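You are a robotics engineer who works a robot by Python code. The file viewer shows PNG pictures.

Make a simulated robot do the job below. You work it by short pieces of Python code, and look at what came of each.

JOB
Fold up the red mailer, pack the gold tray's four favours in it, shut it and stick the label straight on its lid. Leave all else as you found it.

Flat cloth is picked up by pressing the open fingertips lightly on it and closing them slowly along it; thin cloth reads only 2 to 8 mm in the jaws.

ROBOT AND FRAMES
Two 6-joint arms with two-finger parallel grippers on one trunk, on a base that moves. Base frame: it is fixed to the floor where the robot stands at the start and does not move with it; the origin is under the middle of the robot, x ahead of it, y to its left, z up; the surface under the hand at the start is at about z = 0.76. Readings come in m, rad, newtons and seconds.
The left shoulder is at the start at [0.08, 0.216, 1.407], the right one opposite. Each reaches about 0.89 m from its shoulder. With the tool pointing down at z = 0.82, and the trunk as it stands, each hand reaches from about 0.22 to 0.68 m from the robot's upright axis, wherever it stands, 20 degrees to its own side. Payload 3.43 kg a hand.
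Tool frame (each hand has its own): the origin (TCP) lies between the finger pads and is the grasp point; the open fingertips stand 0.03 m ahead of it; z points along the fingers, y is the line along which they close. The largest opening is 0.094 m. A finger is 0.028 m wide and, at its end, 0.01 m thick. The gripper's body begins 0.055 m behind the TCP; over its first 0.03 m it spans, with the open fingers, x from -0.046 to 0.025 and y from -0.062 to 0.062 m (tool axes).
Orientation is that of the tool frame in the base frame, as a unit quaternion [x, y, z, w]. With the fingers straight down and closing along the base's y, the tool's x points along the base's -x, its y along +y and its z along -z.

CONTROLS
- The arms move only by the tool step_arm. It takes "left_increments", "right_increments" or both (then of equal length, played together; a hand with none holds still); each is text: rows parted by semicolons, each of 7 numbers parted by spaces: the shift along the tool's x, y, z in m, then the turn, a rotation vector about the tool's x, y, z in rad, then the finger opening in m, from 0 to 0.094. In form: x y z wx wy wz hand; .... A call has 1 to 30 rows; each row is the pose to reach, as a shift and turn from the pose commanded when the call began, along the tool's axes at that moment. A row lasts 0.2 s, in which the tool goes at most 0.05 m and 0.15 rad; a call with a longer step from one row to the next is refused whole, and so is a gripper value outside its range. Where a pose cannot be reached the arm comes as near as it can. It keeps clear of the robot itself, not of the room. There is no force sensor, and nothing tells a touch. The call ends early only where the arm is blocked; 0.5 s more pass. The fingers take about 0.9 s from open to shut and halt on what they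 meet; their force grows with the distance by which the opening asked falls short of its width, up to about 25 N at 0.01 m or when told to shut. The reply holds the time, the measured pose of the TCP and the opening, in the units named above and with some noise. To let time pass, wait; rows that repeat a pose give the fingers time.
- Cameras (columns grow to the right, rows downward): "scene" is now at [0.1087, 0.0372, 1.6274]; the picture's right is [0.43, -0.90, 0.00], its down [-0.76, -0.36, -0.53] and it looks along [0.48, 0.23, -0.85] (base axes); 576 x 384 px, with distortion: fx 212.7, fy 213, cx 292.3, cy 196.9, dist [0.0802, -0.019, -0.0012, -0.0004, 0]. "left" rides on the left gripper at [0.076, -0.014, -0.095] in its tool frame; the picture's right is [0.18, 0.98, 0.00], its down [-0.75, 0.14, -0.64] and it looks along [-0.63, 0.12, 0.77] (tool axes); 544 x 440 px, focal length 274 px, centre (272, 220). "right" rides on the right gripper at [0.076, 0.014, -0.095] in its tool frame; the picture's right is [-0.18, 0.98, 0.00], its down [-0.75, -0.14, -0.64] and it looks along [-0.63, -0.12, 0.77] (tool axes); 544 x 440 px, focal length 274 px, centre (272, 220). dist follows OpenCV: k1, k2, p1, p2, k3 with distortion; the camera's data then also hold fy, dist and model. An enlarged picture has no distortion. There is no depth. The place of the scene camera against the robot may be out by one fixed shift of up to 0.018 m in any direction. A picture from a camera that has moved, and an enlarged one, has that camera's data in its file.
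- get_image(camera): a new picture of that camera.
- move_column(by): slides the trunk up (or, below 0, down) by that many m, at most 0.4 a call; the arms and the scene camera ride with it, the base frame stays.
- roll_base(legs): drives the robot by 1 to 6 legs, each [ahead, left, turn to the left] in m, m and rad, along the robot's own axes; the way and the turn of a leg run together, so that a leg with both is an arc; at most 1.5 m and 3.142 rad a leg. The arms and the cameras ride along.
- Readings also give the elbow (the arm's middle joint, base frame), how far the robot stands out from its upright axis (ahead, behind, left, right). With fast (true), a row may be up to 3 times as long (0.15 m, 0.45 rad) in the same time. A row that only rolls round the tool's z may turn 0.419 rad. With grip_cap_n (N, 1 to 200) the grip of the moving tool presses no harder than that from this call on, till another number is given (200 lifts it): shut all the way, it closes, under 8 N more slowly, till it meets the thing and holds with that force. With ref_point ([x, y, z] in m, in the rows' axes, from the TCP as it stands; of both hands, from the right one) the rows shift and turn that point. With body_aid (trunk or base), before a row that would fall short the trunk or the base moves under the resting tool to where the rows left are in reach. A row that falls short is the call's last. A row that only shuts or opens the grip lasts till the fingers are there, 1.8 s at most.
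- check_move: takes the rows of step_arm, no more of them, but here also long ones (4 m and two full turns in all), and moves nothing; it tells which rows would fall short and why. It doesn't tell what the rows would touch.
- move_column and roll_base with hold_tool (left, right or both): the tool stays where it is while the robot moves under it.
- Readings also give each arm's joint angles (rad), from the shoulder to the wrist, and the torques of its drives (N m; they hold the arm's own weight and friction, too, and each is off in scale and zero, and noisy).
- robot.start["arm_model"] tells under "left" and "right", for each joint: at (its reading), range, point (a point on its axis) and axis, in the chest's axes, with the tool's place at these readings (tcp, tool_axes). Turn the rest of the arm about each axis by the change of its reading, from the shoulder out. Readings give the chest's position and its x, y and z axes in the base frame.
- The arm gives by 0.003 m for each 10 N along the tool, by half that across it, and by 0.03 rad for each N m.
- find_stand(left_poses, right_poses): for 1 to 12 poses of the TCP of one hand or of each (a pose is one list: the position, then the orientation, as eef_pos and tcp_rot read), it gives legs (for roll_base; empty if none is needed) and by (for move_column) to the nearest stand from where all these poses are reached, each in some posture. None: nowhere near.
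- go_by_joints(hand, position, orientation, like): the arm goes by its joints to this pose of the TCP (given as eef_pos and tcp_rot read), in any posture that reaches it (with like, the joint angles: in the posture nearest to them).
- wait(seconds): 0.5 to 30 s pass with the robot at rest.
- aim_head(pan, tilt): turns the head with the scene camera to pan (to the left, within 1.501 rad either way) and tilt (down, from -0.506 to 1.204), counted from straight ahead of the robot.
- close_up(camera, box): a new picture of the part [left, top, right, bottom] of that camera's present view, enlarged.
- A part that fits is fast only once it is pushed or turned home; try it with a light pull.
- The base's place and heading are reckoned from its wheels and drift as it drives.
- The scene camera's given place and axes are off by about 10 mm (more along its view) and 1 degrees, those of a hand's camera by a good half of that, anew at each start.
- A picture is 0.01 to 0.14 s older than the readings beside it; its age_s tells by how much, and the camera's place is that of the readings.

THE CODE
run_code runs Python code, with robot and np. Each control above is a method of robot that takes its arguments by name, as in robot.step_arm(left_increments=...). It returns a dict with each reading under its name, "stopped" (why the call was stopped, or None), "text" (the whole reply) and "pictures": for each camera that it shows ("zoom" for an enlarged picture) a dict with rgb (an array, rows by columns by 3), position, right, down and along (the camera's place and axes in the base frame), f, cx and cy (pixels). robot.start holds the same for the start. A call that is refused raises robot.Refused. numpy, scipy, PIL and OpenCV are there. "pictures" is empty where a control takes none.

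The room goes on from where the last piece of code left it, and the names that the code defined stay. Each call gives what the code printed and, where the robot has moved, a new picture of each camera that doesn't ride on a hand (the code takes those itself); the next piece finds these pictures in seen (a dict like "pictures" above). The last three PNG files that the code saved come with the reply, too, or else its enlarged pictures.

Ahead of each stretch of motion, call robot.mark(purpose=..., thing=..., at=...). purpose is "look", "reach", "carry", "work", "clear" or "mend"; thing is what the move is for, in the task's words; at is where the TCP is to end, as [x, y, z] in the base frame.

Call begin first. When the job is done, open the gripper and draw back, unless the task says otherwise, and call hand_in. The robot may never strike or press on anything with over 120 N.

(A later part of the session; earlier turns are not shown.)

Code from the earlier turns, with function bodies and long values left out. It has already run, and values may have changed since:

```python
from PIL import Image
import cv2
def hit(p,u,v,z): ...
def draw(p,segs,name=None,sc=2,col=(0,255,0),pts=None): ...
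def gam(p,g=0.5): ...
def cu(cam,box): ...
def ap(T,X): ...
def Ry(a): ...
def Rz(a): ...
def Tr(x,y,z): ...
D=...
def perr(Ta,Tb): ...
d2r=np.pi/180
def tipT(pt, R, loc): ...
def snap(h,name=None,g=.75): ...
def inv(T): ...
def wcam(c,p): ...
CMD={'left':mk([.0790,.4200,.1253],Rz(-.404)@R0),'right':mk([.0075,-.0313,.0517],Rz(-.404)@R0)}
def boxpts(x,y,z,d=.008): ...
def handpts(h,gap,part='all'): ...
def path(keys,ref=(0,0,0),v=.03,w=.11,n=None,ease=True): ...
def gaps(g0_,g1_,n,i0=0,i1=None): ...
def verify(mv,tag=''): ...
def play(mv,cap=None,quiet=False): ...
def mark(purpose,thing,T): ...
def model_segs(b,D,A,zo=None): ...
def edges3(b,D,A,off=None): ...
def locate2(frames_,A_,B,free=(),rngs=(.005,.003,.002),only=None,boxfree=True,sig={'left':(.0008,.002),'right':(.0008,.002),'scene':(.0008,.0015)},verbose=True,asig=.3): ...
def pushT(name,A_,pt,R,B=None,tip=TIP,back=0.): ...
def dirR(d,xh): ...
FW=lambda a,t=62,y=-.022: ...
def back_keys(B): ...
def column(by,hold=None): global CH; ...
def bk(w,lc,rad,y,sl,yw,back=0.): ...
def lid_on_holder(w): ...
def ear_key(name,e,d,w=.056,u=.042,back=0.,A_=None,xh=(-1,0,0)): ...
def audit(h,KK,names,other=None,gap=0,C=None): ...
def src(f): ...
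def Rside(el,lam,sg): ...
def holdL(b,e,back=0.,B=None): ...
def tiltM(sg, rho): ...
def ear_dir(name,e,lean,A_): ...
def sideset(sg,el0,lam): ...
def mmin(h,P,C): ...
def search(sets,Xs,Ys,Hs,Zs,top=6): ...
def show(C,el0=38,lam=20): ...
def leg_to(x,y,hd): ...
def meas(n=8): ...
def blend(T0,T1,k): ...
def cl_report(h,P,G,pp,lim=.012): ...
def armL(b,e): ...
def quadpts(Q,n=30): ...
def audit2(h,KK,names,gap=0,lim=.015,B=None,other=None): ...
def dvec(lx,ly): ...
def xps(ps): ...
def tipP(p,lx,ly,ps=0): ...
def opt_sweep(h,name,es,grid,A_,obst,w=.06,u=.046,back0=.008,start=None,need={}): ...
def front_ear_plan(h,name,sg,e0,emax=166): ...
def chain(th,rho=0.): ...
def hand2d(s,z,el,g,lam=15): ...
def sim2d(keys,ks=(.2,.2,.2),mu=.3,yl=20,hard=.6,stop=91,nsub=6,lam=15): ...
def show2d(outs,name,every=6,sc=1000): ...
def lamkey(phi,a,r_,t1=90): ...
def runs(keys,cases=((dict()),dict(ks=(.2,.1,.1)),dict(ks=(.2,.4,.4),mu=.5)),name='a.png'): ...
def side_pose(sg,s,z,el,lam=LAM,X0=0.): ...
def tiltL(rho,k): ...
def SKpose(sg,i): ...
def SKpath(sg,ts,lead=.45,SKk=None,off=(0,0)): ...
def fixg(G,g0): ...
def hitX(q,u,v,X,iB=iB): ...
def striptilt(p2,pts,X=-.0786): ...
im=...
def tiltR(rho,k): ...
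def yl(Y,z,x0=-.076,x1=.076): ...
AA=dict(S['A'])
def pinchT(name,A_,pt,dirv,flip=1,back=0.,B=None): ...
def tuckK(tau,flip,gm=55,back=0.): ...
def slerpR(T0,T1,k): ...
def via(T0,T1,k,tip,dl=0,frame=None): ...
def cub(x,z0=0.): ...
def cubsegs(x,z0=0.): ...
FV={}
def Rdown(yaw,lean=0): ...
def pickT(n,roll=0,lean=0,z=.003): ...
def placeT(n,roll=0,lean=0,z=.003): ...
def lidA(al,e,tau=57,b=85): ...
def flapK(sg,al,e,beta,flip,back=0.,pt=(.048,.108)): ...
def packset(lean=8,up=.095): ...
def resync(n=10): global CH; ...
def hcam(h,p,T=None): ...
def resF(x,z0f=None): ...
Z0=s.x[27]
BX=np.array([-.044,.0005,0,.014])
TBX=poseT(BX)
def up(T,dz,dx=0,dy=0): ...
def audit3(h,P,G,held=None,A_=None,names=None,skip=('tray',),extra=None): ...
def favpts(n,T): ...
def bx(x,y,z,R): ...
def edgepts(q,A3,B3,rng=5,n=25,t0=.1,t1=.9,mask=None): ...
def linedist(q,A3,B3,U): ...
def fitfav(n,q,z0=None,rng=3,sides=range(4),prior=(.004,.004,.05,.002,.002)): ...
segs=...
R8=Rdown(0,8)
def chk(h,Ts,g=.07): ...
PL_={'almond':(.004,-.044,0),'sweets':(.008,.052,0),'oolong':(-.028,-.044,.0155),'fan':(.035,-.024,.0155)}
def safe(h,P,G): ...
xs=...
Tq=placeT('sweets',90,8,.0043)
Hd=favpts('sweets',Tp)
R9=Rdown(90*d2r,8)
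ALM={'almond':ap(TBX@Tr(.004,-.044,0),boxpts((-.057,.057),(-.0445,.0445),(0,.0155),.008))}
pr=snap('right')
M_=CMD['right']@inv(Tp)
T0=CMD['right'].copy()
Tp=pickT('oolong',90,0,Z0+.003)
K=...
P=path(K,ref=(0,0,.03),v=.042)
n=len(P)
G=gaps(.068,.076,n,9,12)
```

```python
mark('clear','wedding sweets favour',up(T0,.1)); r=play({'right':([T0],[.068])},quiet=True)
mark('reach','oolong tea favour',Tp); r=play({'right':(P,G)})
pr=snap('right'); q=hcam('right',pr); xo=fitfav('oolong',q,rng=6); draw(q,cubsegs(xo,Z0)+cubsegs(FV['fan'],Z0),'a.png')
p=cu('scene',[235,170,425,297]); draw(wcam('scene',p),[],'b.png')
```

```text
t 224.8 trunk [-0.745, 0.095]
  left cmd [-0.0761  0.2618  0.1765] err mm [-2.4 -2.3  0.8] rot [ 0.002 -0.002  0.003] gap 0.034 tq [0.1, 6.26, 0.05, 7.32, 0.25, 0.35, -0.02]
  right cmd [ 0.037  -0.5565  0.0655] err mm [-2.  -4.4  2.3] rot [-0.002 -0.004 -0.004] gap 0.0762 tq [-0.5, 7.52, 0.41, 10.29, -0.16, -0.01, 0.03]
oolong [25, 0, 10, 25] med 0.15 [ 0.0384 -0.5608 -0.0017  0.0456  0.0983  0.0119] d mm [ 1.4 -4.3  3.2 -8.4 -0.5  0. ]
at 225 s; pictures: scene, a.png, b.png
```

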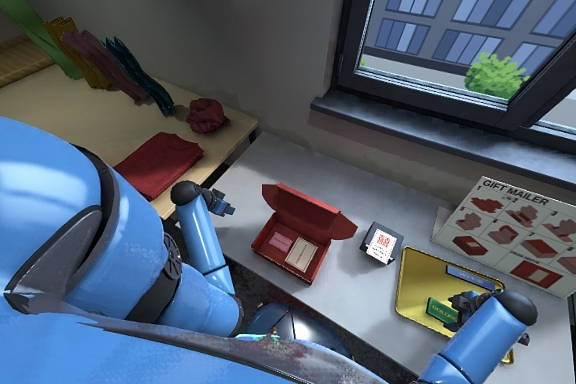

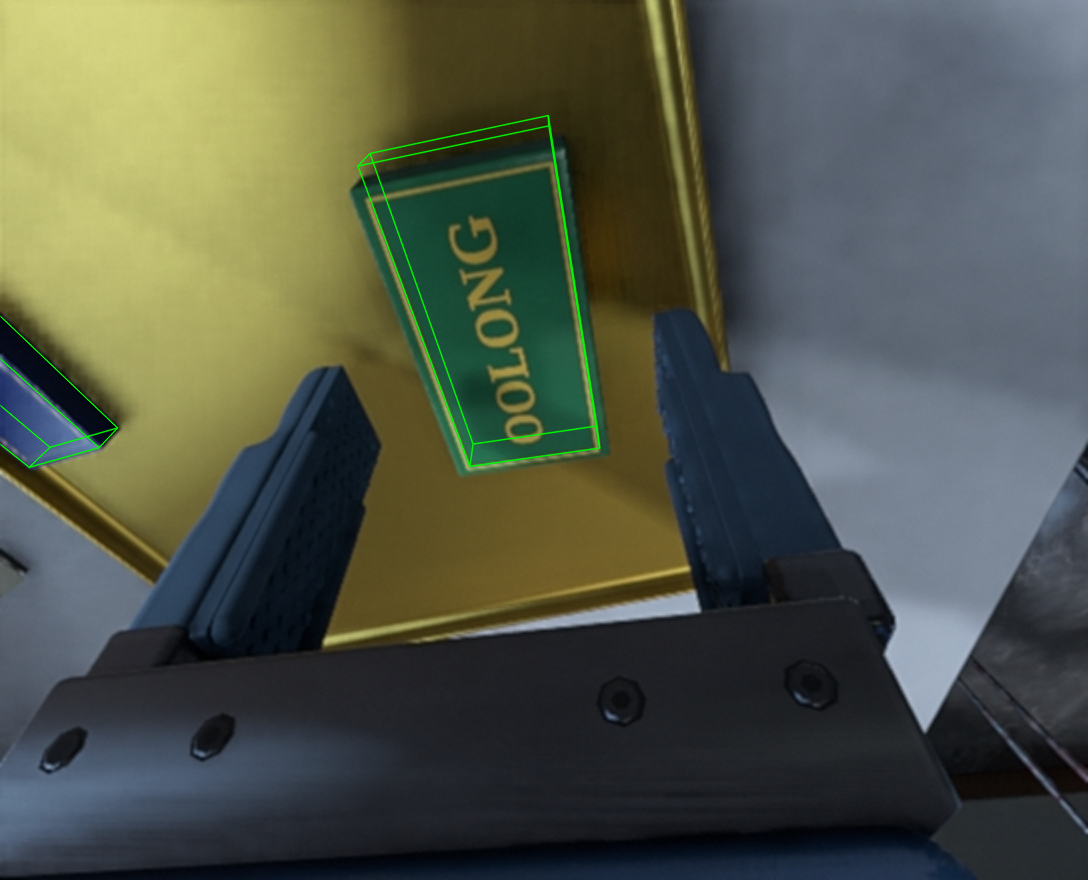

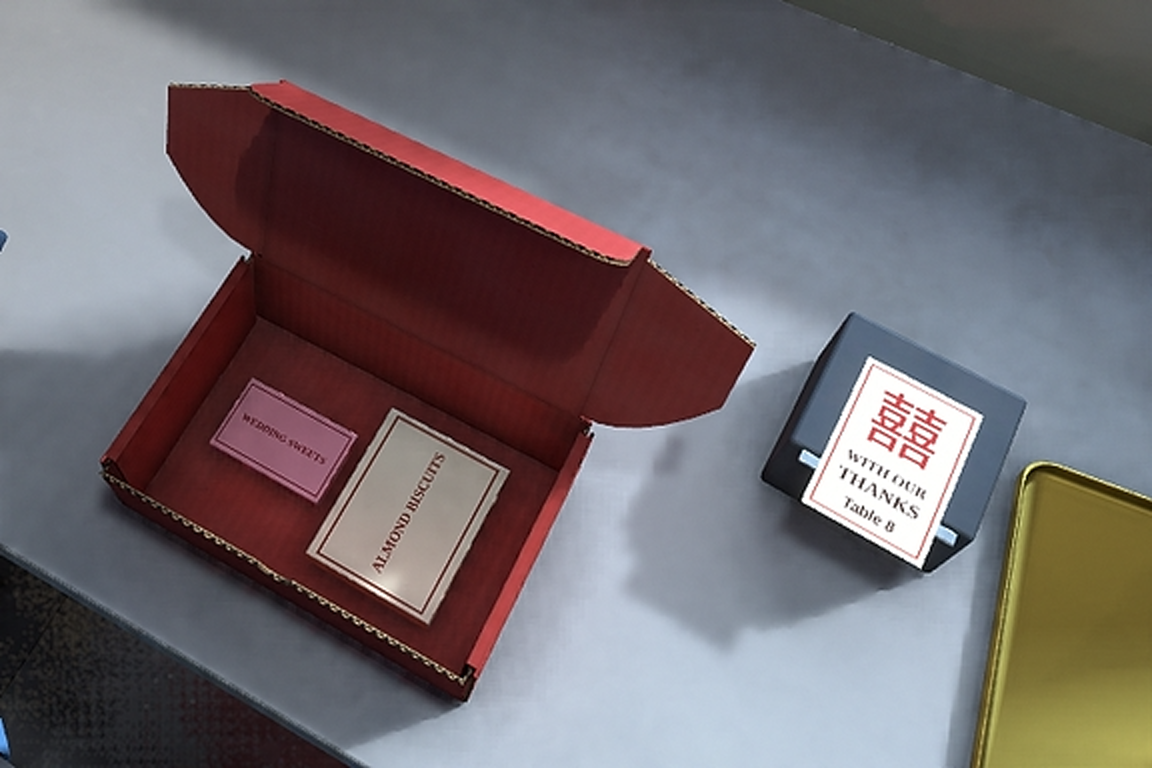

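```python
FV['oolong']=np.array([.0383,-.5538,-.002,.054,.0989,.0119]); xo=FV['oolong']
PL_['oolong']=(.014,.052,.0116); PL_['fan']=(-.035,-.023,.0155)
Tp=pickT('oolong',90,7,Z0+.0030); Tq=placeT('oolong',90,7,.0034)
P=path([CMD['right'],Tp],ref=(0,0,.03),v=.016,w=.06); G=[.076]*len(P); P+=[Tp]; G+=[.035]
mark('reach','oolong tea favour',Tp); r=play({'right':(P,G)},cap=14)
pr=snap('right'); draw(hcam('right',pr),cubsegs(xo,Z0),'a.png')
Hd=favpts('oolong',Tp); R9=Rdown(90*d2r,7)
K=[Tp,up(Tp,.03,.003,.012),bx(.05,-.43,.09,R9),bx(.012,-.24,.11,R9),bx(.004,-.07,.11,R9),bx(.009,.035,.075,R9),up(Tq,.018,-.001),Tq]
P=path(K,ref=(0,0,.03),v=.042); G=[.035]*len(P); verify({'right':(P,G)}); audit3('right',P,[.066]*len(P),Hd,extra=ALM); print(safe('right',P,G))
```

```text
t 227.5 trunk [-0.745, 0.095]
  left cmd [-0.0761  0.2618  0.1765] err mm [-2.5 -2.   0.7] rot [ 0.002 -0.002  0.003] gap 0.034 tq [0.34, 6.41, 0.11, 7.3, 0.31, 0.31, -0.01]
  right cmd [ 0.0383 -0.5575  0.0353] err mm [-0.1 -3.7  1.6] rot [-0.002 -0.004 -0.006] gap 0.0546 tq [-0.14, 8.96, 0.14, 9.45, 0.13, -0.04, 0.03]
 right rows 21 step [0.0385 0.0058] margin 0.18 j4 row6 dq 0.18 zmin 0.0133
 arm-arm 0.141 row 19
{('body', 'TK'): (0.021, 19), ('fing', 'B'): (0.021, 20), ('fing', 'OR'): (0.027, 13), ('fing', 'IR'): (0.028, 13), ('fing', 'LID'): (0.026, 20), ('held', 'OL'): (0.026, 20), ('held', 'IL'): (0.021, 20), ('held', 'OR'): (0.026, 14), ('held', 'IR'): (0.026, 14), ('held', 'almond'): (0.004, 20)}
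True
at 228 s; pictures: scene, a.png
```

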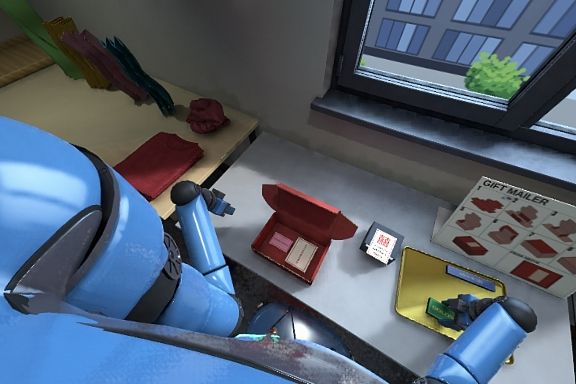

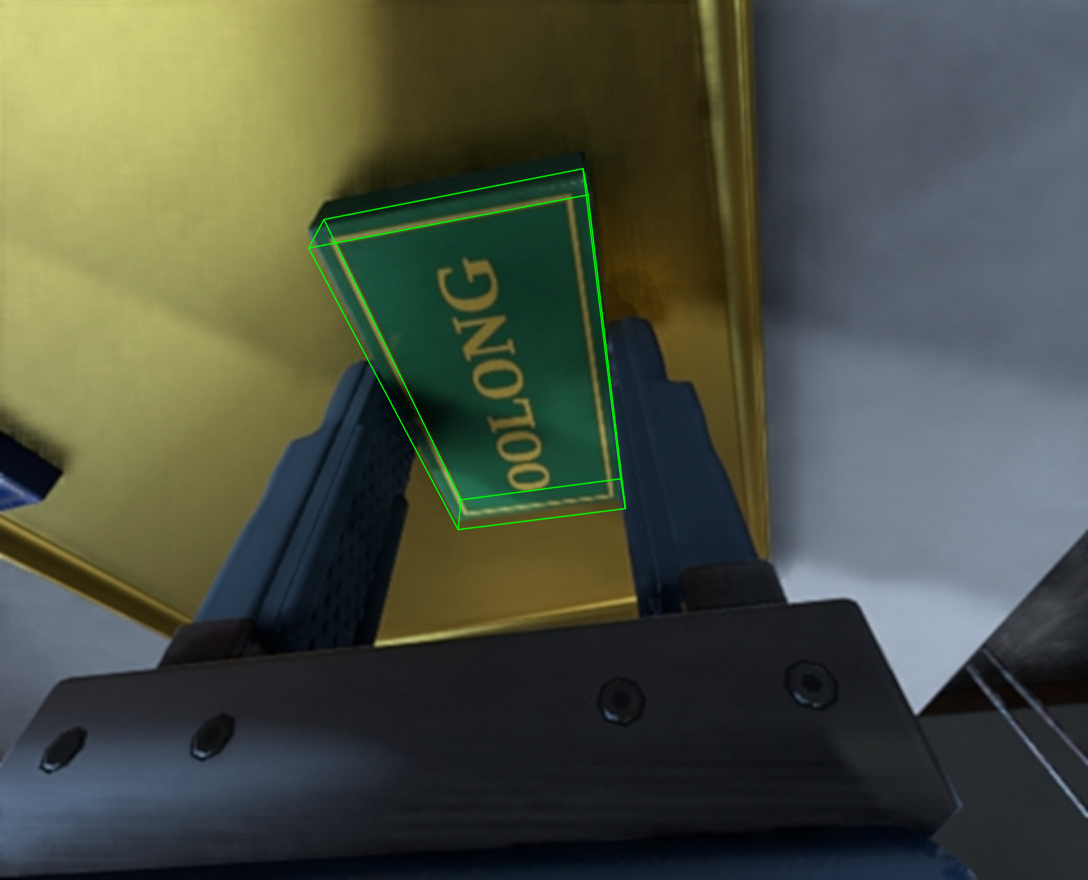

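```python
PL_['oolong']=(.014,.0595,.0116); Tq=placeT('oolong',90,7,.0034); Hd=Hd+ (inv(Tp)[:3,:3]@np.array([0,-.004,0]))
K=[Tp,up(Tp,.03,.003,.012),bx(.05,-.43,.09,R9),bx(.012,-.24,.11,R9),bx(.004,-.07,.11,R9),bx(.009,.04,.075,R9),up(Tq,.018,-.001),Tq]
P=path(K,ref=(0,0,.03),v=.042); G=[.035]*len(P); verify({'right':(P,G)}); audit3('right',P,[.066]*len(P),Hd,extra=ALM)
if safe('right',P,G):
    mark('carry','oolong tea favour',Tq); r=play({'right':(P,G)})
    pr=snap('right'); draw(hcam('right',pr),model_segs(BX,D,AA),'a.png')
    T0=CMD['right'].copy(); Tp=pickT('fan',90,0,Z0+.003)
    K=[T0,up(T0,.04,-.003),bx(.003,.0,.1,R9),bx(.01,-.2,.112,Rdown(1.6,5)),bx(.11,-.42,.1,Rdown(1.64,2)),up(Tp,.055,-.02,.035),up(Tp,.03)]
    P=path(K,ref=(0,0,.03),v=.042); n=len(P); G=gaps(.068,.052,n,9,14)
    verify({'right':(P,G)}); audit3('right',P,G,skip=()); print(safe('right',P,G))
```

```text
right rows 21 step [0.0388 0.0058] margin 0.18 j4 row6 dq 0.19 zmin 0.0133
 arm-arm 0.134 row 19
{('body', 'TK'): (0.021, 19), ('fing', 'B'): (0.021, 20), ('fing', 'OR'): (0.027, 13), ('fing', 'IR'): (0.027, 13), ('fing', 'LID'): (0.026, 20), ('held', 'OL'): (0.023, 20), ('held', 'IL'): (0.017, 20), ('held', 'OR'): (0.026, 14), ('held', 'IR'): (0.026, 14), ('held', 'almond'): (0.006, 20)}
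t 232.2 trunk [-0.745, 0.095]
  left cmd [-0.0761  0.2618  0.1765] err mm [-3.1 -2.4  1.1] rot [ 0.    -0.004 -0.001] gap 0.034 tq [0.05, 6.26, 0.04, 7.22, 0.41, 0.3, -0.05]
  right cmd [-0.0308  0.0565  0.0448] err mm [ 2.1 -1.7  4.2] rot [-0.002 -0.001 -0.005] gap 0.0546 tq [0.24, 12.83, 0.15, 6.66, -0.04, -0.08, -0.07]
 right rows 24 step [0.0398 0.0111] margin 0.15 j4 row12 dq 0.21 zmin 0.0355
 arm-arm 0.132 row 1
{('body', 'TK'): (0.021, 0), ('fing', 'B'): (0.025, 0), ('fing', 'IR'): (0.028, 6), ('fing', 'LID'): (0.027, 0), ('fing', 'tray'): (0.001, 23)}
True
at 232 s; pictures: scene, a.png
```

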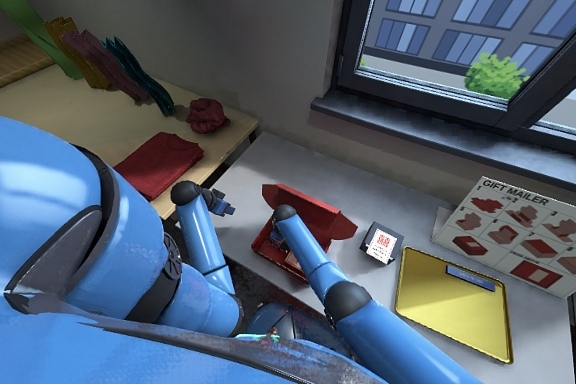

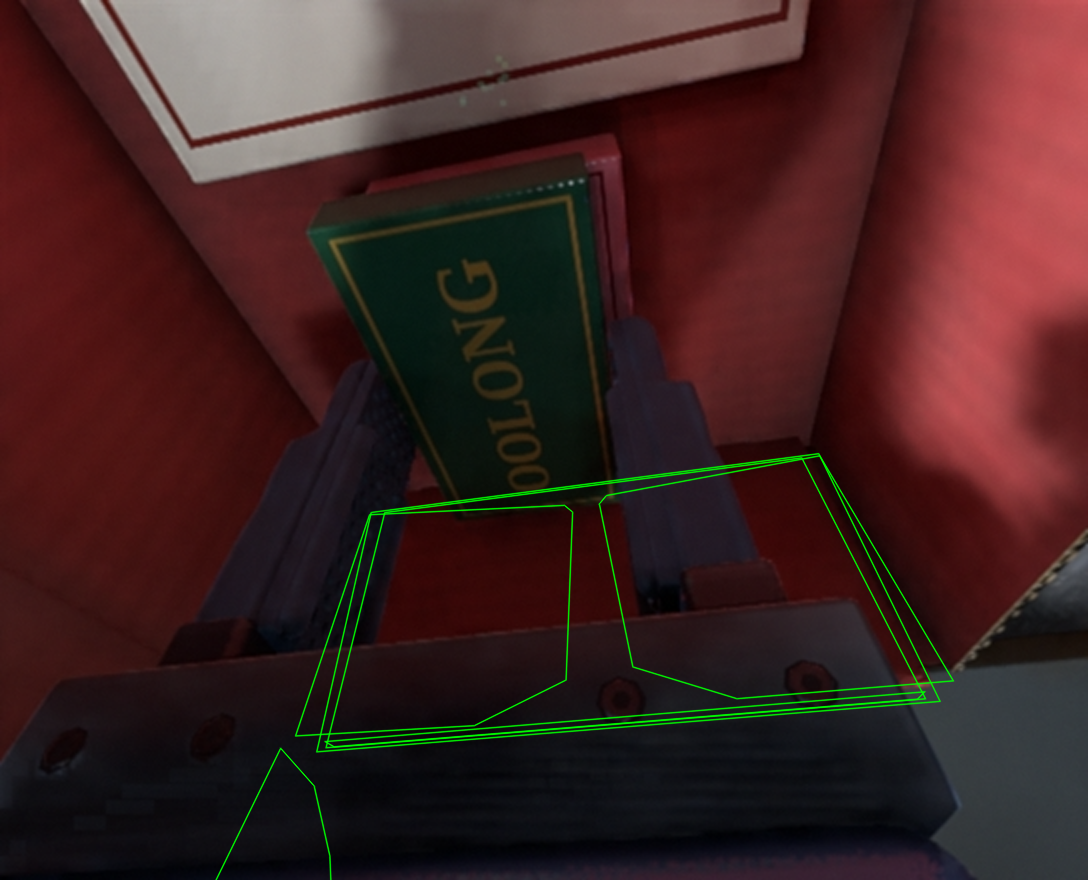

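```python
mark('clear','oolong tea favour',up(T0,.1)); r=play({'right':([T0],[.068])},quiet=True)
mark('reach','silk fan favour',Tp); r=play({'right':(P,G)})
pr=snap('right'); q=hcam('right',pr); draw(q,cubsegs(FV['fan'],Z0),'a.png')
p=cu('scene',[235,170,425,297]); draw(wcam('scene',p),[],'b.png')
```

```text
t 238.5 trunk [-0.745, 0.095]
  left cmd [-0.0761  0.2618  0.1765] err mm [-2.7 -1.9  0.7] rot [ 0.    -0.004 -0.001] gap 0.034 tq [-0.01, 6.48, 0.13, 7.67, 0.34, 0.34, -0.06]
  right cmd [ 0.2071 -0.615   0.0655] err mm [-0.1 -3.3  2.7] rot [-0.004 -0.001 -0.003] gap 0.0516 tq [-0.4, 17.2, 0.28, 10.29, -0.18, 0.0, 0.03]
at 238 s; pictures: scene, a.png, b.png
```

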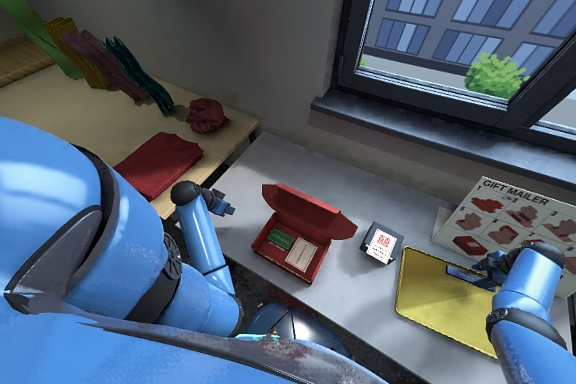

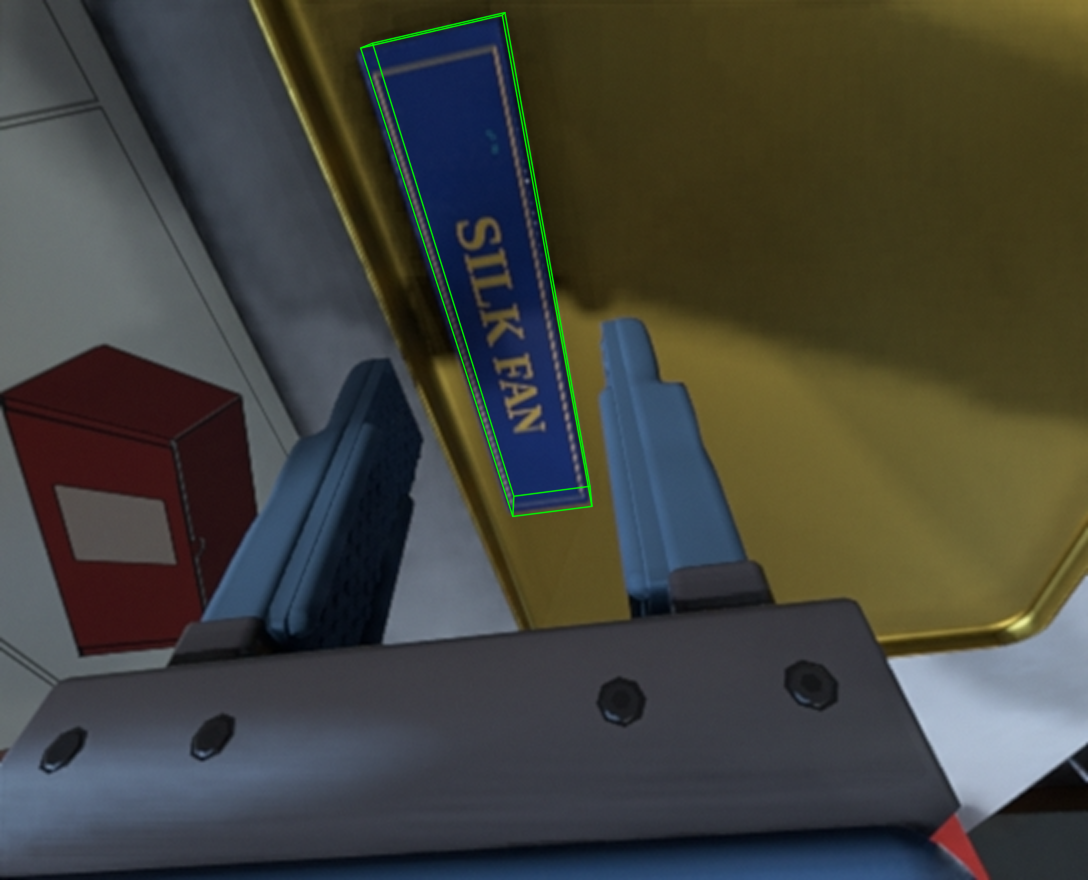

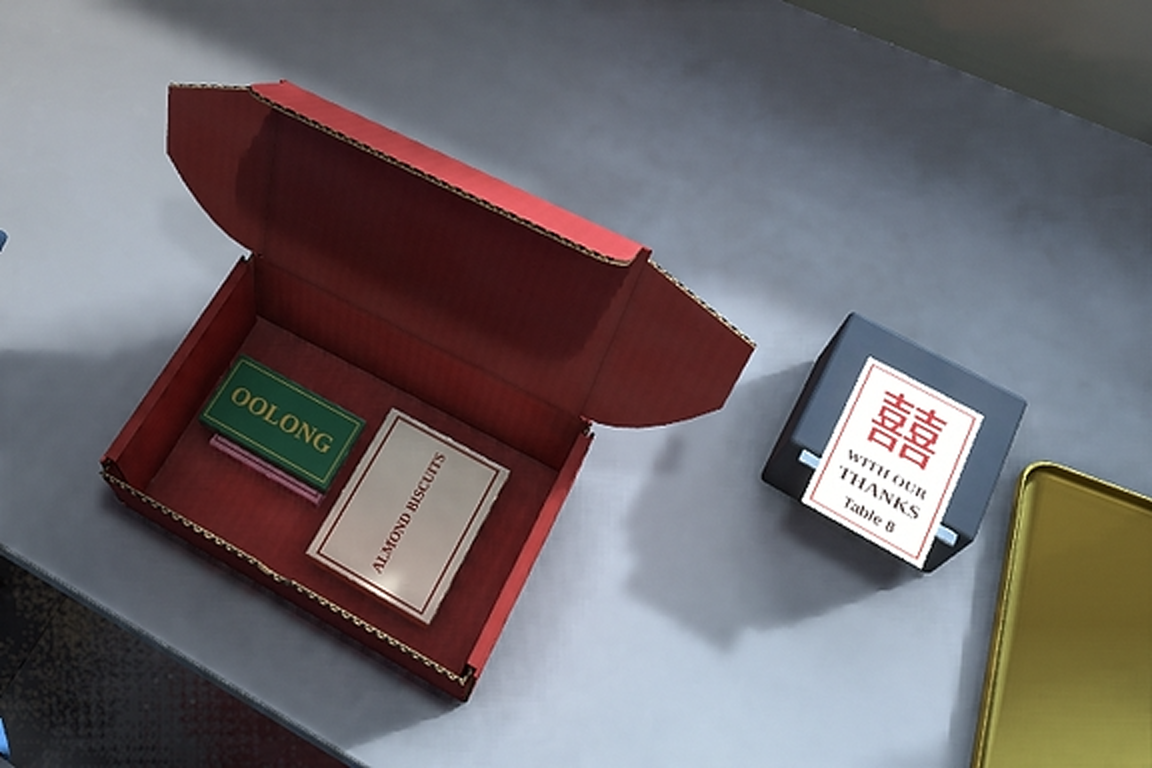

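```python
z=cu('right',[160,80,300,193]); qz=hcam('right',z); print(z['rgb'].shape)
Tf=Tr(FV['fan'][0],FV['fan'][1],0)@Rz(FV['fan'][2])
im=gam(z['rgb'],.6) if callable(gam) else z['rgb']
qz2=dict(qz); qz2['rgb']=np.asarray(im).astype(np.uint8)
segs=[ap(Tf,[[.0153+d,-.02,zz],[.0153+d,-.012,zz]]) for d in(0,.005,.01,.015,.02,.025,.03) for zz in (Z0,)]+[ap(Tf,[[.0153+d,0.005,zz],[.0153+d,.012,zz]]) for d in(0,.005,.01,.015,.02,.025,.03) for zz in (.015,)]
draw(qz2,segs+cubsegs(FV['fan'],Z0),'a.png')
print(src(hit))
```

```text
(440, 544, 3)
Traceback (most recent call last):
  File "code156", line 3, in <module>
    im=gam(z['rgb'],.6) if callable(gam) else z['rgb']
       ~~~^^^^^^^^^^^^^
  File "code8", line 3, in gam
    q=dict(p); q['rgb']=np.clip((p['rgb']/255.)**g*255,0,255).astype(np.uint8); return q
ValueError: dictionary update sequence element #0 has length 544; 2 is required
at 238 s; pictures: 1155_zoom.png
```

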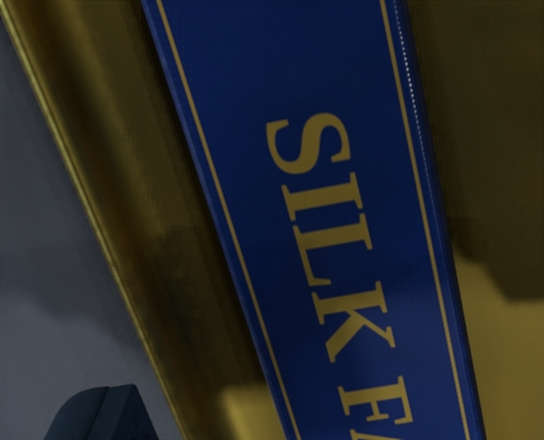

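```python
qz2=gam(qz,.55)
segs=[ap(Tf,[[.0153+d,-.02,zz],[.0153+d,-.012,zz]]) for d in(0,.005,.01,.015,.02,.025,.03) for zz in (Z0,)]+[ap(Tf,[[.0153+d,0.0,zz],[.0153+d,.008,zz]]) for d in(0,.005,.01,.015,.02,.025,.03) for zz in (.015,)]
draw(qz2,segs+cubsegs(FV['fan'],Z0),'a.png')
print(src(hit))
```

```text
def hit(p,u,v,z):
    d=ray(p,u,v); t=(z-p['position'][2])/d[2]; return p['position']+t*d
at 238 s; pictures: a.png
```

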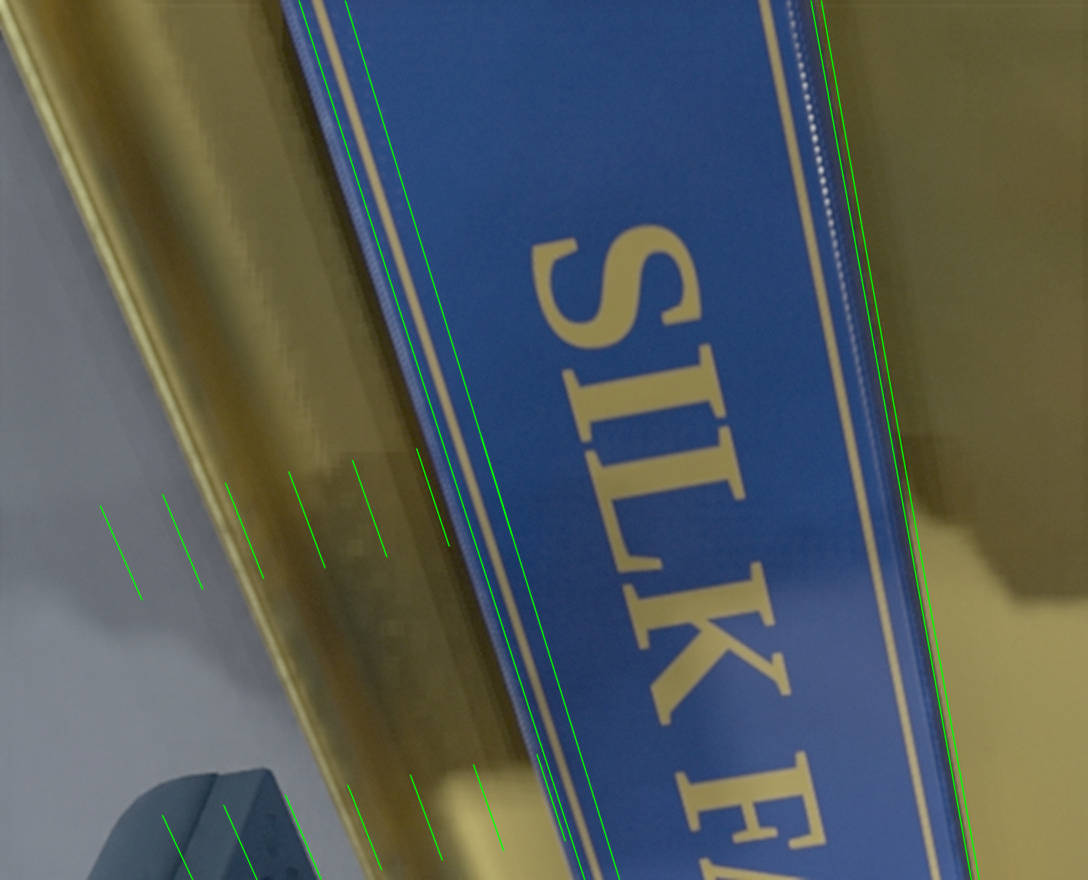

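```python
FV['fan'][:2]+=Tf[:2,0]*.0012; Tf=Tr(FV['fan'][0],FV['fan'][1],0)@Rz(FV['fan'][2])
def fanT(dx,z): return Tr(*(Tf[:3,0]*dx))@pickT('fan',90,0,z)
Tp=fanT(-.0035,Z0+.002)
P=path([CMD['right'],fanT(-.0035,.0165)],ref=(0,0,.03),v=.008); G=gaps(.052,.040,len(P),0,2)
r=play({'right':(P,G)})
z=cu('right',[150,110,330,256]); qz=hcam('right',z)
g_=r['right_finger_gap']/2
segs=[ap(CMD['right'],[[-.014,s*y,.03],[.014,s*y,.03]]) for s in(1,-1) for y in(g_,g_+.01)]
draw(gam(qz,.55),segs+cubsegs(FV['fan'],Z0),'a.png')
draw(gam(qz,.55),[],'b.png')
```

```text
t 239.6 trunk [-0.745, 0.095]
  left cmd [-0.0761  0.2618  0.1765] err mm [-2.3 -2.1  0.7] rot [ 0.002 -0.004  0.001] gap 0.034 tq [0.14, 6.35, 0.06, 7.64, 0.31, 0.31, -0.05]
  right cmd [ 0.2049 -0.6153  0.0465] err mm [-1.3 -2.1  2.4] rot [-0.004 -0.001 -0.005] gap 0.0398 tq [-0.19, 16.6, -0.3, 9.64, -0.09, -0.03, -0.02]
at 240 s; pictures: scene, a.png, b.png
```

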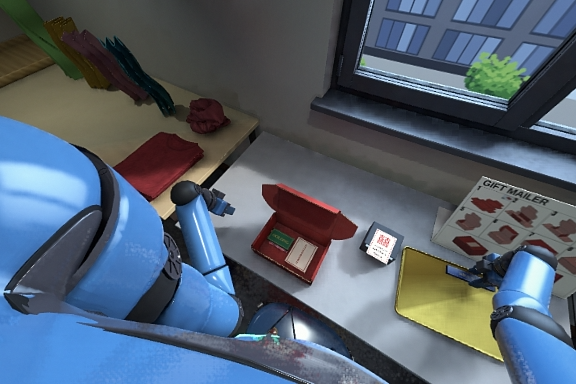

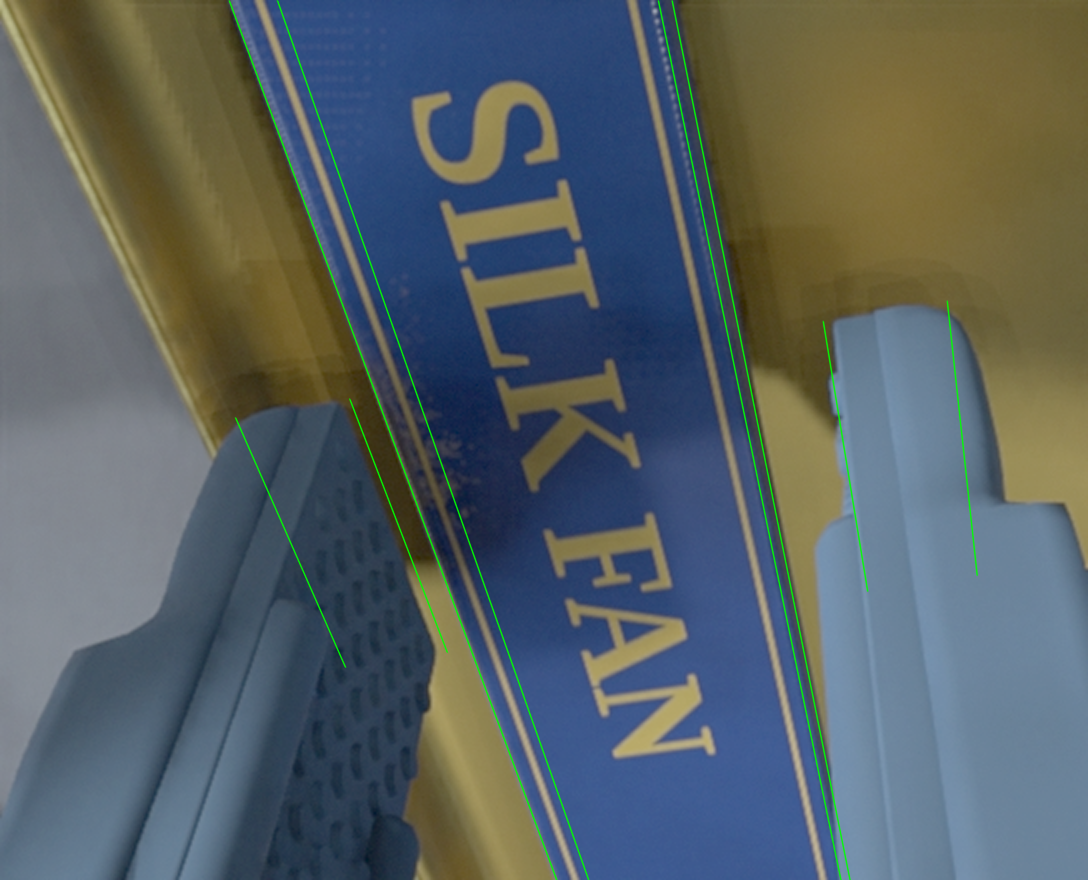

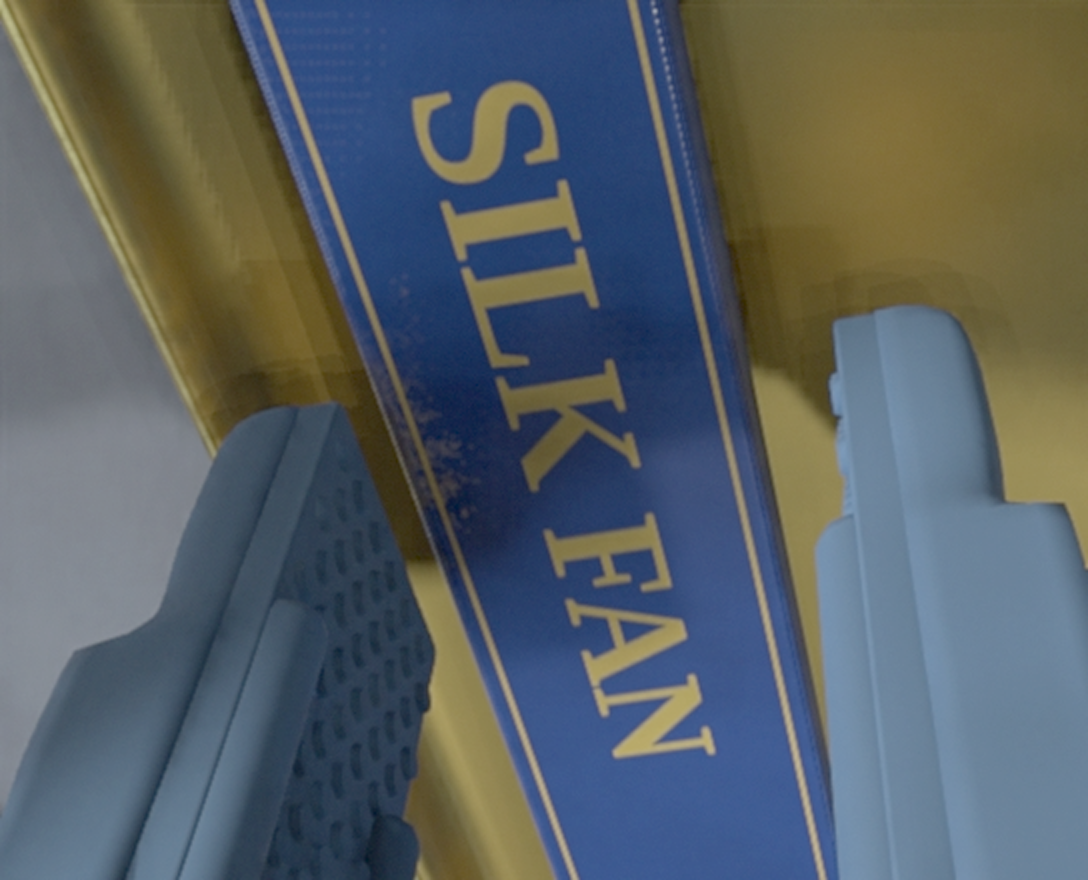

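```python
Tp=fanT(-.0037,Z0+.002)
P=path([CMD['right'],Tp],ref=(0,0,.03),v=.006); G=[.040]*len(P); P+=[Tp]; G+=[.012]
r=play({'right':(P,G)},cap=14)
pr=snap('right'); draw(hcam('right',pr),cubsegs(FV['fan']-np.r_[Tf[:2,0]*.0037,0,0,0,0],Z0),'a.png')
Hd=favpts('fan',fanT(0,Z0+.002)); Tq=placeT('fan',90,0,.0032); R9=Rdown(90*d2r,0)
ALM['oolong']=ap(TBX@Tr(.014,.055,0),boxpts((-.027,.027),(-.05,.05),(0,.0235),.008))
K=[Tp,up(Tp,.03,-.004,.004),bx(.15,-.5,.095,Rdown(1.65,3)),bx(.03,-.3,.112,Rdown(1.6,6)),bx(-.022,-.12,.108,Rdown(90*d2r,7)),bx(-.033,-.028,.088,Rdown(90*d2r,4)),up(Tq,.022),Tq]
P=path(K,ref=(0,0,.03),v=.04); G=[.012]*len(P); verify({'right':(P,G)}); audit3('right',P,[.042]*len(P),Hd,extra=ALM); print(safe('right',P,G))
```

```text
t 242.1 trunk [-0.745, 0.095]
  left cmd [-0.0761  0.2618  0.1765] err mm [-3.  -0.5  0.6] rot [-0.002 -0.003 -0.001] gap 0.034 tq [0.09, 6.65, 0.18, 7.65, 0.31, 0.23, -0.07]
  right cmd [ 0.2047 -0.6153  0.0345] err mm [-0.1 -5.1  8.5] rot [ 0.    -0.007 -0.001] gap 0.0143 tq [-0.46, 13.24, 0.28, 4.68, -0.04, 0.2, 0.03]
 right rows 24 step [0.0378 0.0388] margin 0.14 j4 row10 dq 0.22 zmin 0.0187
 arm-arm 0.134 row 22
{('body', 'F'): (0.024, 23), ('fing', 'F'): (0.012, 23), ('fing', 'OR'): (0.027, 17), ('fing', 'IR'): (0.027, 17), ('fing', 'almond'): (0.003, 23), ('fing', 'oolong'): (0.014, 23), ('held', 'OR'): (0.009, 19), ('held', 'IR'): (0.01, 19), ('held', 'almond'): (0.003, 23), ('held', 'oolong'): (0.007, 23)}
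True
at 242 s; pictures: scene, a.png
```

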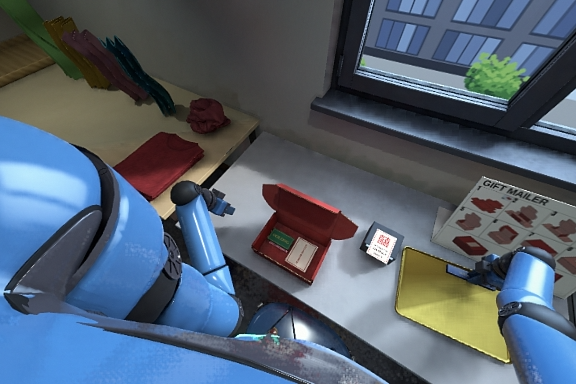

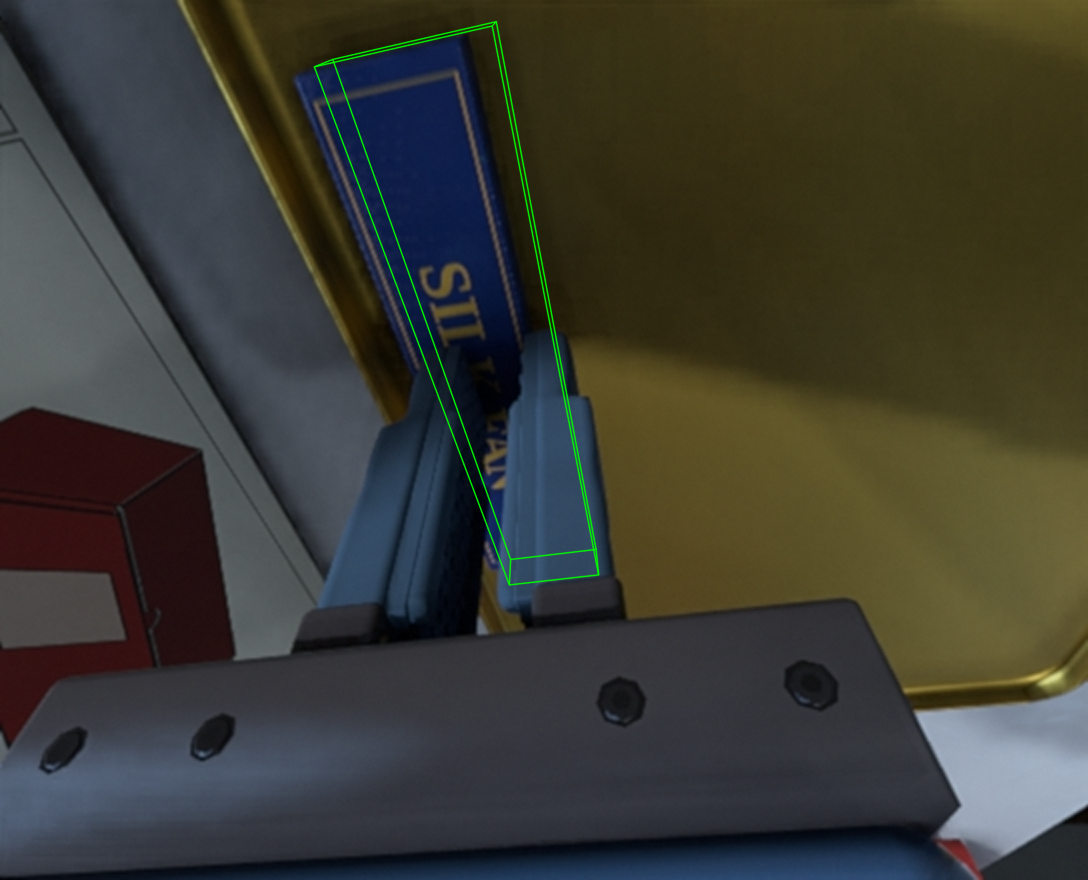

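```python
Tm=meas(16)['right']; print(perr(CMD['right'],Tm))
z2=cu('right',[120,60,320,222]); qz_=hcam('right',z2,Tm)
segs=[ap(Tf,[[.0153+d,-.04,zz],[.0153+d,-.032,zz]]) for d in(0,.005,.01,.015,.02) for zz in (Z0,)]+[ap(Tf,[[.0153+d,-.02,zz],[.0153+d,-.012,zz]]) for d in(0,.005,.01,.015,.02) for zz in (.015,)]
draw(gam(qz_,.55),segs+cubsegs(FV['fan'],Z0),'a.png')
z3=cu('scene',[430,240,530,307]); Image.fromarray(cv2.resize(gam(z3,.7)['rgb'],None,fx=2,fy=2,interpolation=cv2.INTER_CUBIC)).save('b.png')
```

```text
[-0.0002 -0.0041  0.0079 -0.0027 -0.0077 -0.0016]
at 242 s; pictures: a.png, b.png
```

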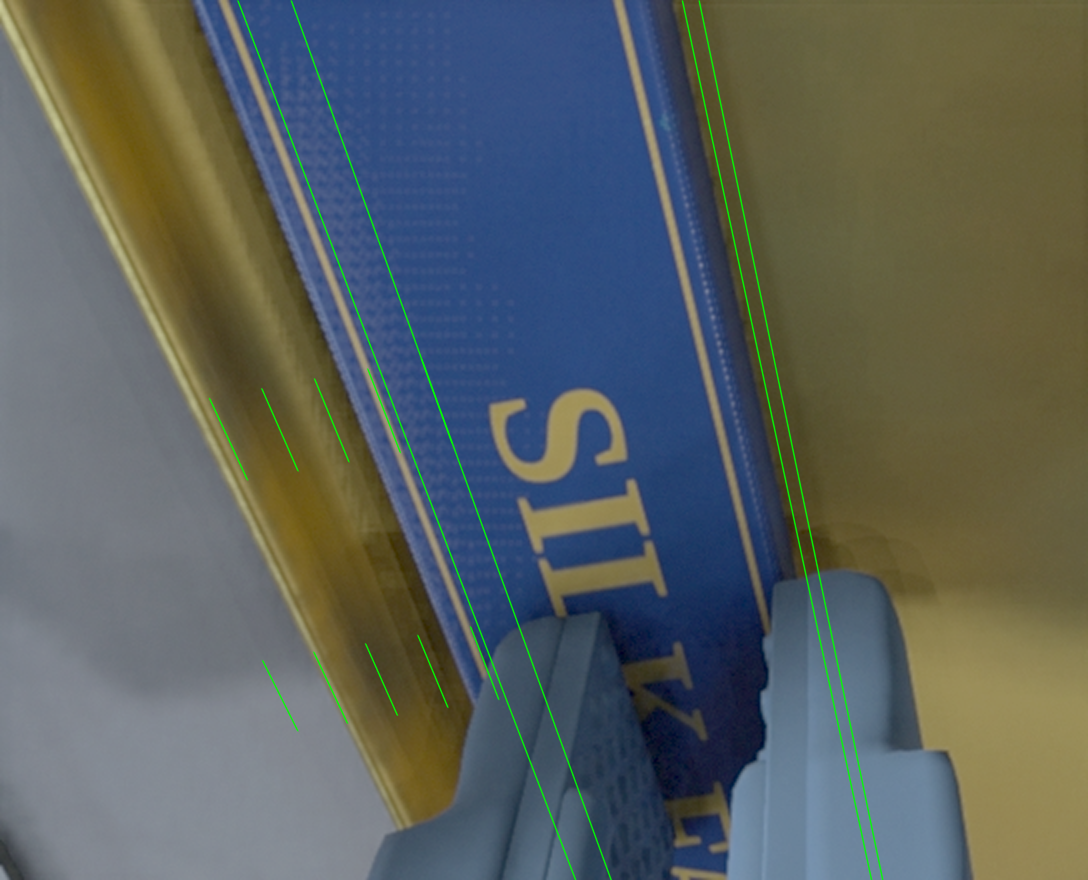

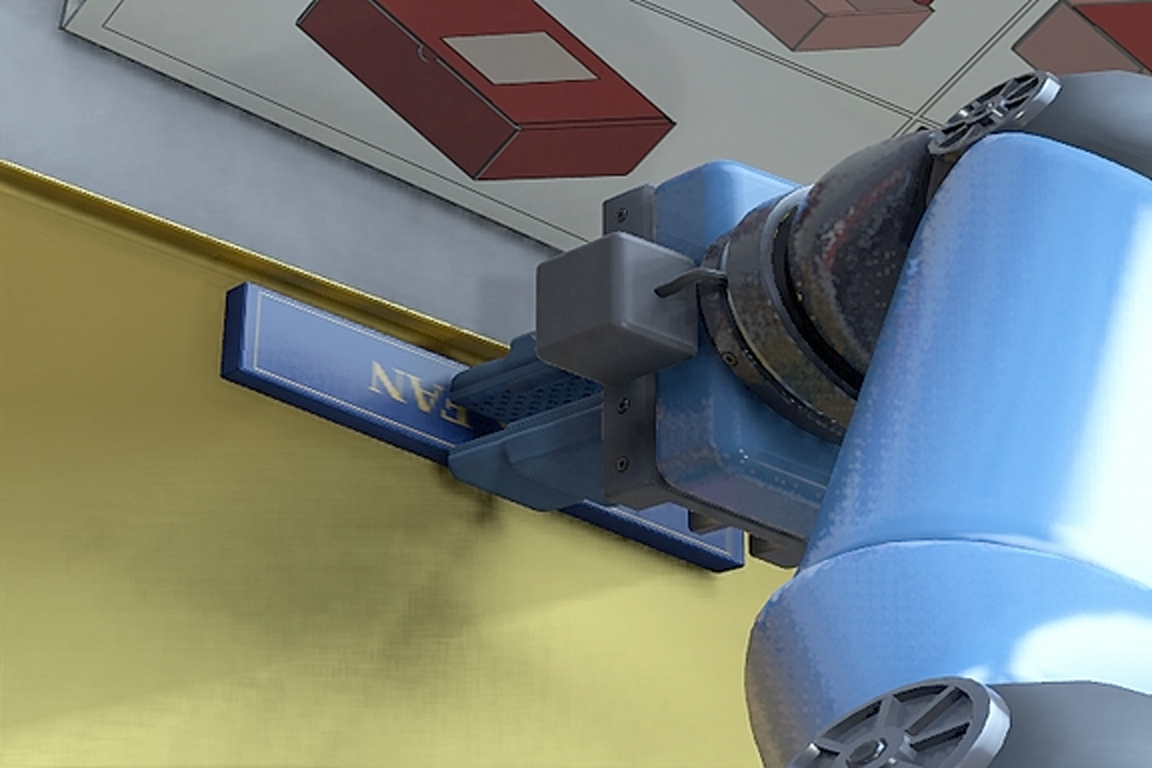

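```python
Rf=Rz(FV['fan'][2])@Ry(-35*d2r)@Rdown(90*d2r,0)
print('tool z',Rf[:3,2],'tool y',Rf[:3,1])
CN=[0,.012,.03]
def hk(dx,z,th=35): return tipT(ap(Tf,[dx,0,z]),Rz(FV['fan'][2])@Ry(-th*d2r)@Rdown(90*d2r,0),CN)
print(ap(inv(Tf),ap(CMD['right'],CN)))
K=[CMD['right'],hk(-.012,.018,5),hk(.008,.024,24),hk(.0215,.019,35),hk(.0218,.0065,35)]
P1=path(K,ref=CN,v=.014,w=.11); G1=gaps(.012,.003,len(P1),2,3)
P2=path([P1[-1],hk(.016,.0058),hk(.002,.0055)],ref=CN,v=.007); G2=[.003]*len(P2)
verify({'right':(P1+P2,G1+G2)}); print(safe('right',P1+P2,G1+G2))
for T in P1+P2: print(ap(inv(Tf),ap(T,CN)).round(4),ap(T,handpts('right',.004))[:,0].max().round(3))
```

```text
tool z [ 0.5698  0.066  -0.8192] tool y [-0.8137 -0.0943 -0.5736]
[-0.0157  0.      0.0045]
 right rows 14 step [0.0099 0.1053] margin 0.60 j5 row13 dq 0.15 zmin 0.0058
 arm-arm 0.422 row 13
True
[-0.0138  0.      0.0138] 0.252
[-0.0108  0.      0.019 ] 0.249
[-0.0062  0.      0.0214] 0.246
[-0.0003  0.      0.0231] 0.243
[0.006  0.     0.0239] 0.24
[0.013  0.     0.0234] 0.244
[0.0201 0.     0.0209] 0.25
[ 0.0217 -0.      0.0162] 0.251
[ 0.0218 -0.      0.0065] 0.251
[0.0184 0.     0.006 ] 0.248
[0.0142 0.     0.0057] 0.244
[0.0097 0.     0.0056] 0.239
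[0.0054 0.     0.0055] 0.235
[ 0.002  -0.      0.0055] 0.231
at 242 s; pictures: scene
```

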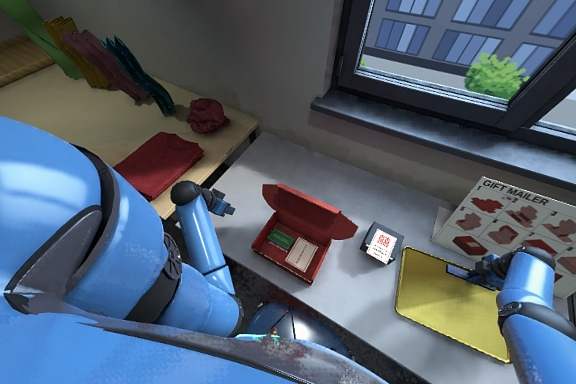

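```python
P1=P1[:-1]+[hk(.0218,.0105),hk(.0218,.0065)]; G1=G1+[.003]
mark('mend','silk fan favour',P2[-1])
r=play({'right':(P1,G1)})
e=perr(CMD['right'],meas(8)['right']); print(e)
if e[2]<.0055:
    r=play({'right':(P2,G2)})
z2=cu('right',[120,20,400,247]); draw(gam(hcam('right',z2),.6),cubsegs(FV['fan'],Z0),'a.png')
z3=cu('scene',[430,240,530,307]); Image.fromarray(cv2.resize(gam(z3,.7)['rgb'],None,fx=2,fy=2,interpolation=cv2.INTER_CUBIC)).save('b.png')
```

```text
t 244.4 trunk [-0.745, 0.095]
  left cmd [-0.0761  0.2618  0.1765] err mm [-1.8 -0.9  0.5] rot [ 0.    -0.004 -0.001] gap 0.034 tq [0.08, 6.29, 0.21, 7.1, 0.33, 0.41, -0.03]
  right cmd [ 0.2227 -0.6132  0.038 ] err mm [-1.1 -3.5  4.2] rot [-0.005 -0.006 -0.004] gap 0.0029 tq [0.02, 11.36, 0.23, 8.63, 0.07, 0.15, -0.08]
[ 0.0005 -0.0027  0.0042 -0.0063 -0.0053 -0.0051]
t 245.8 trunk [-0.745, 0.095]
  left cmd [-0.0761  0.2618  0.1765] err mm [-1.8 -1.   0.4] rot [ 0.    -0.004 -0.001] gap 0.034 tq [0.18, 6.53, -0.04, 7.3, 0.32, 0.28, -0.07]
  right cmd [ 0.203  -0.6155  0.037 ] err mm [-1.  -4.2  2.7] rot [-0.004 -0.004 -0.004] gap 0.0031 tq [0.23, 11.32, 0.48, 10.4, 0.37, 0.23, -0.01]
at 246 s; pictures: scene, a.png, b.png
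```

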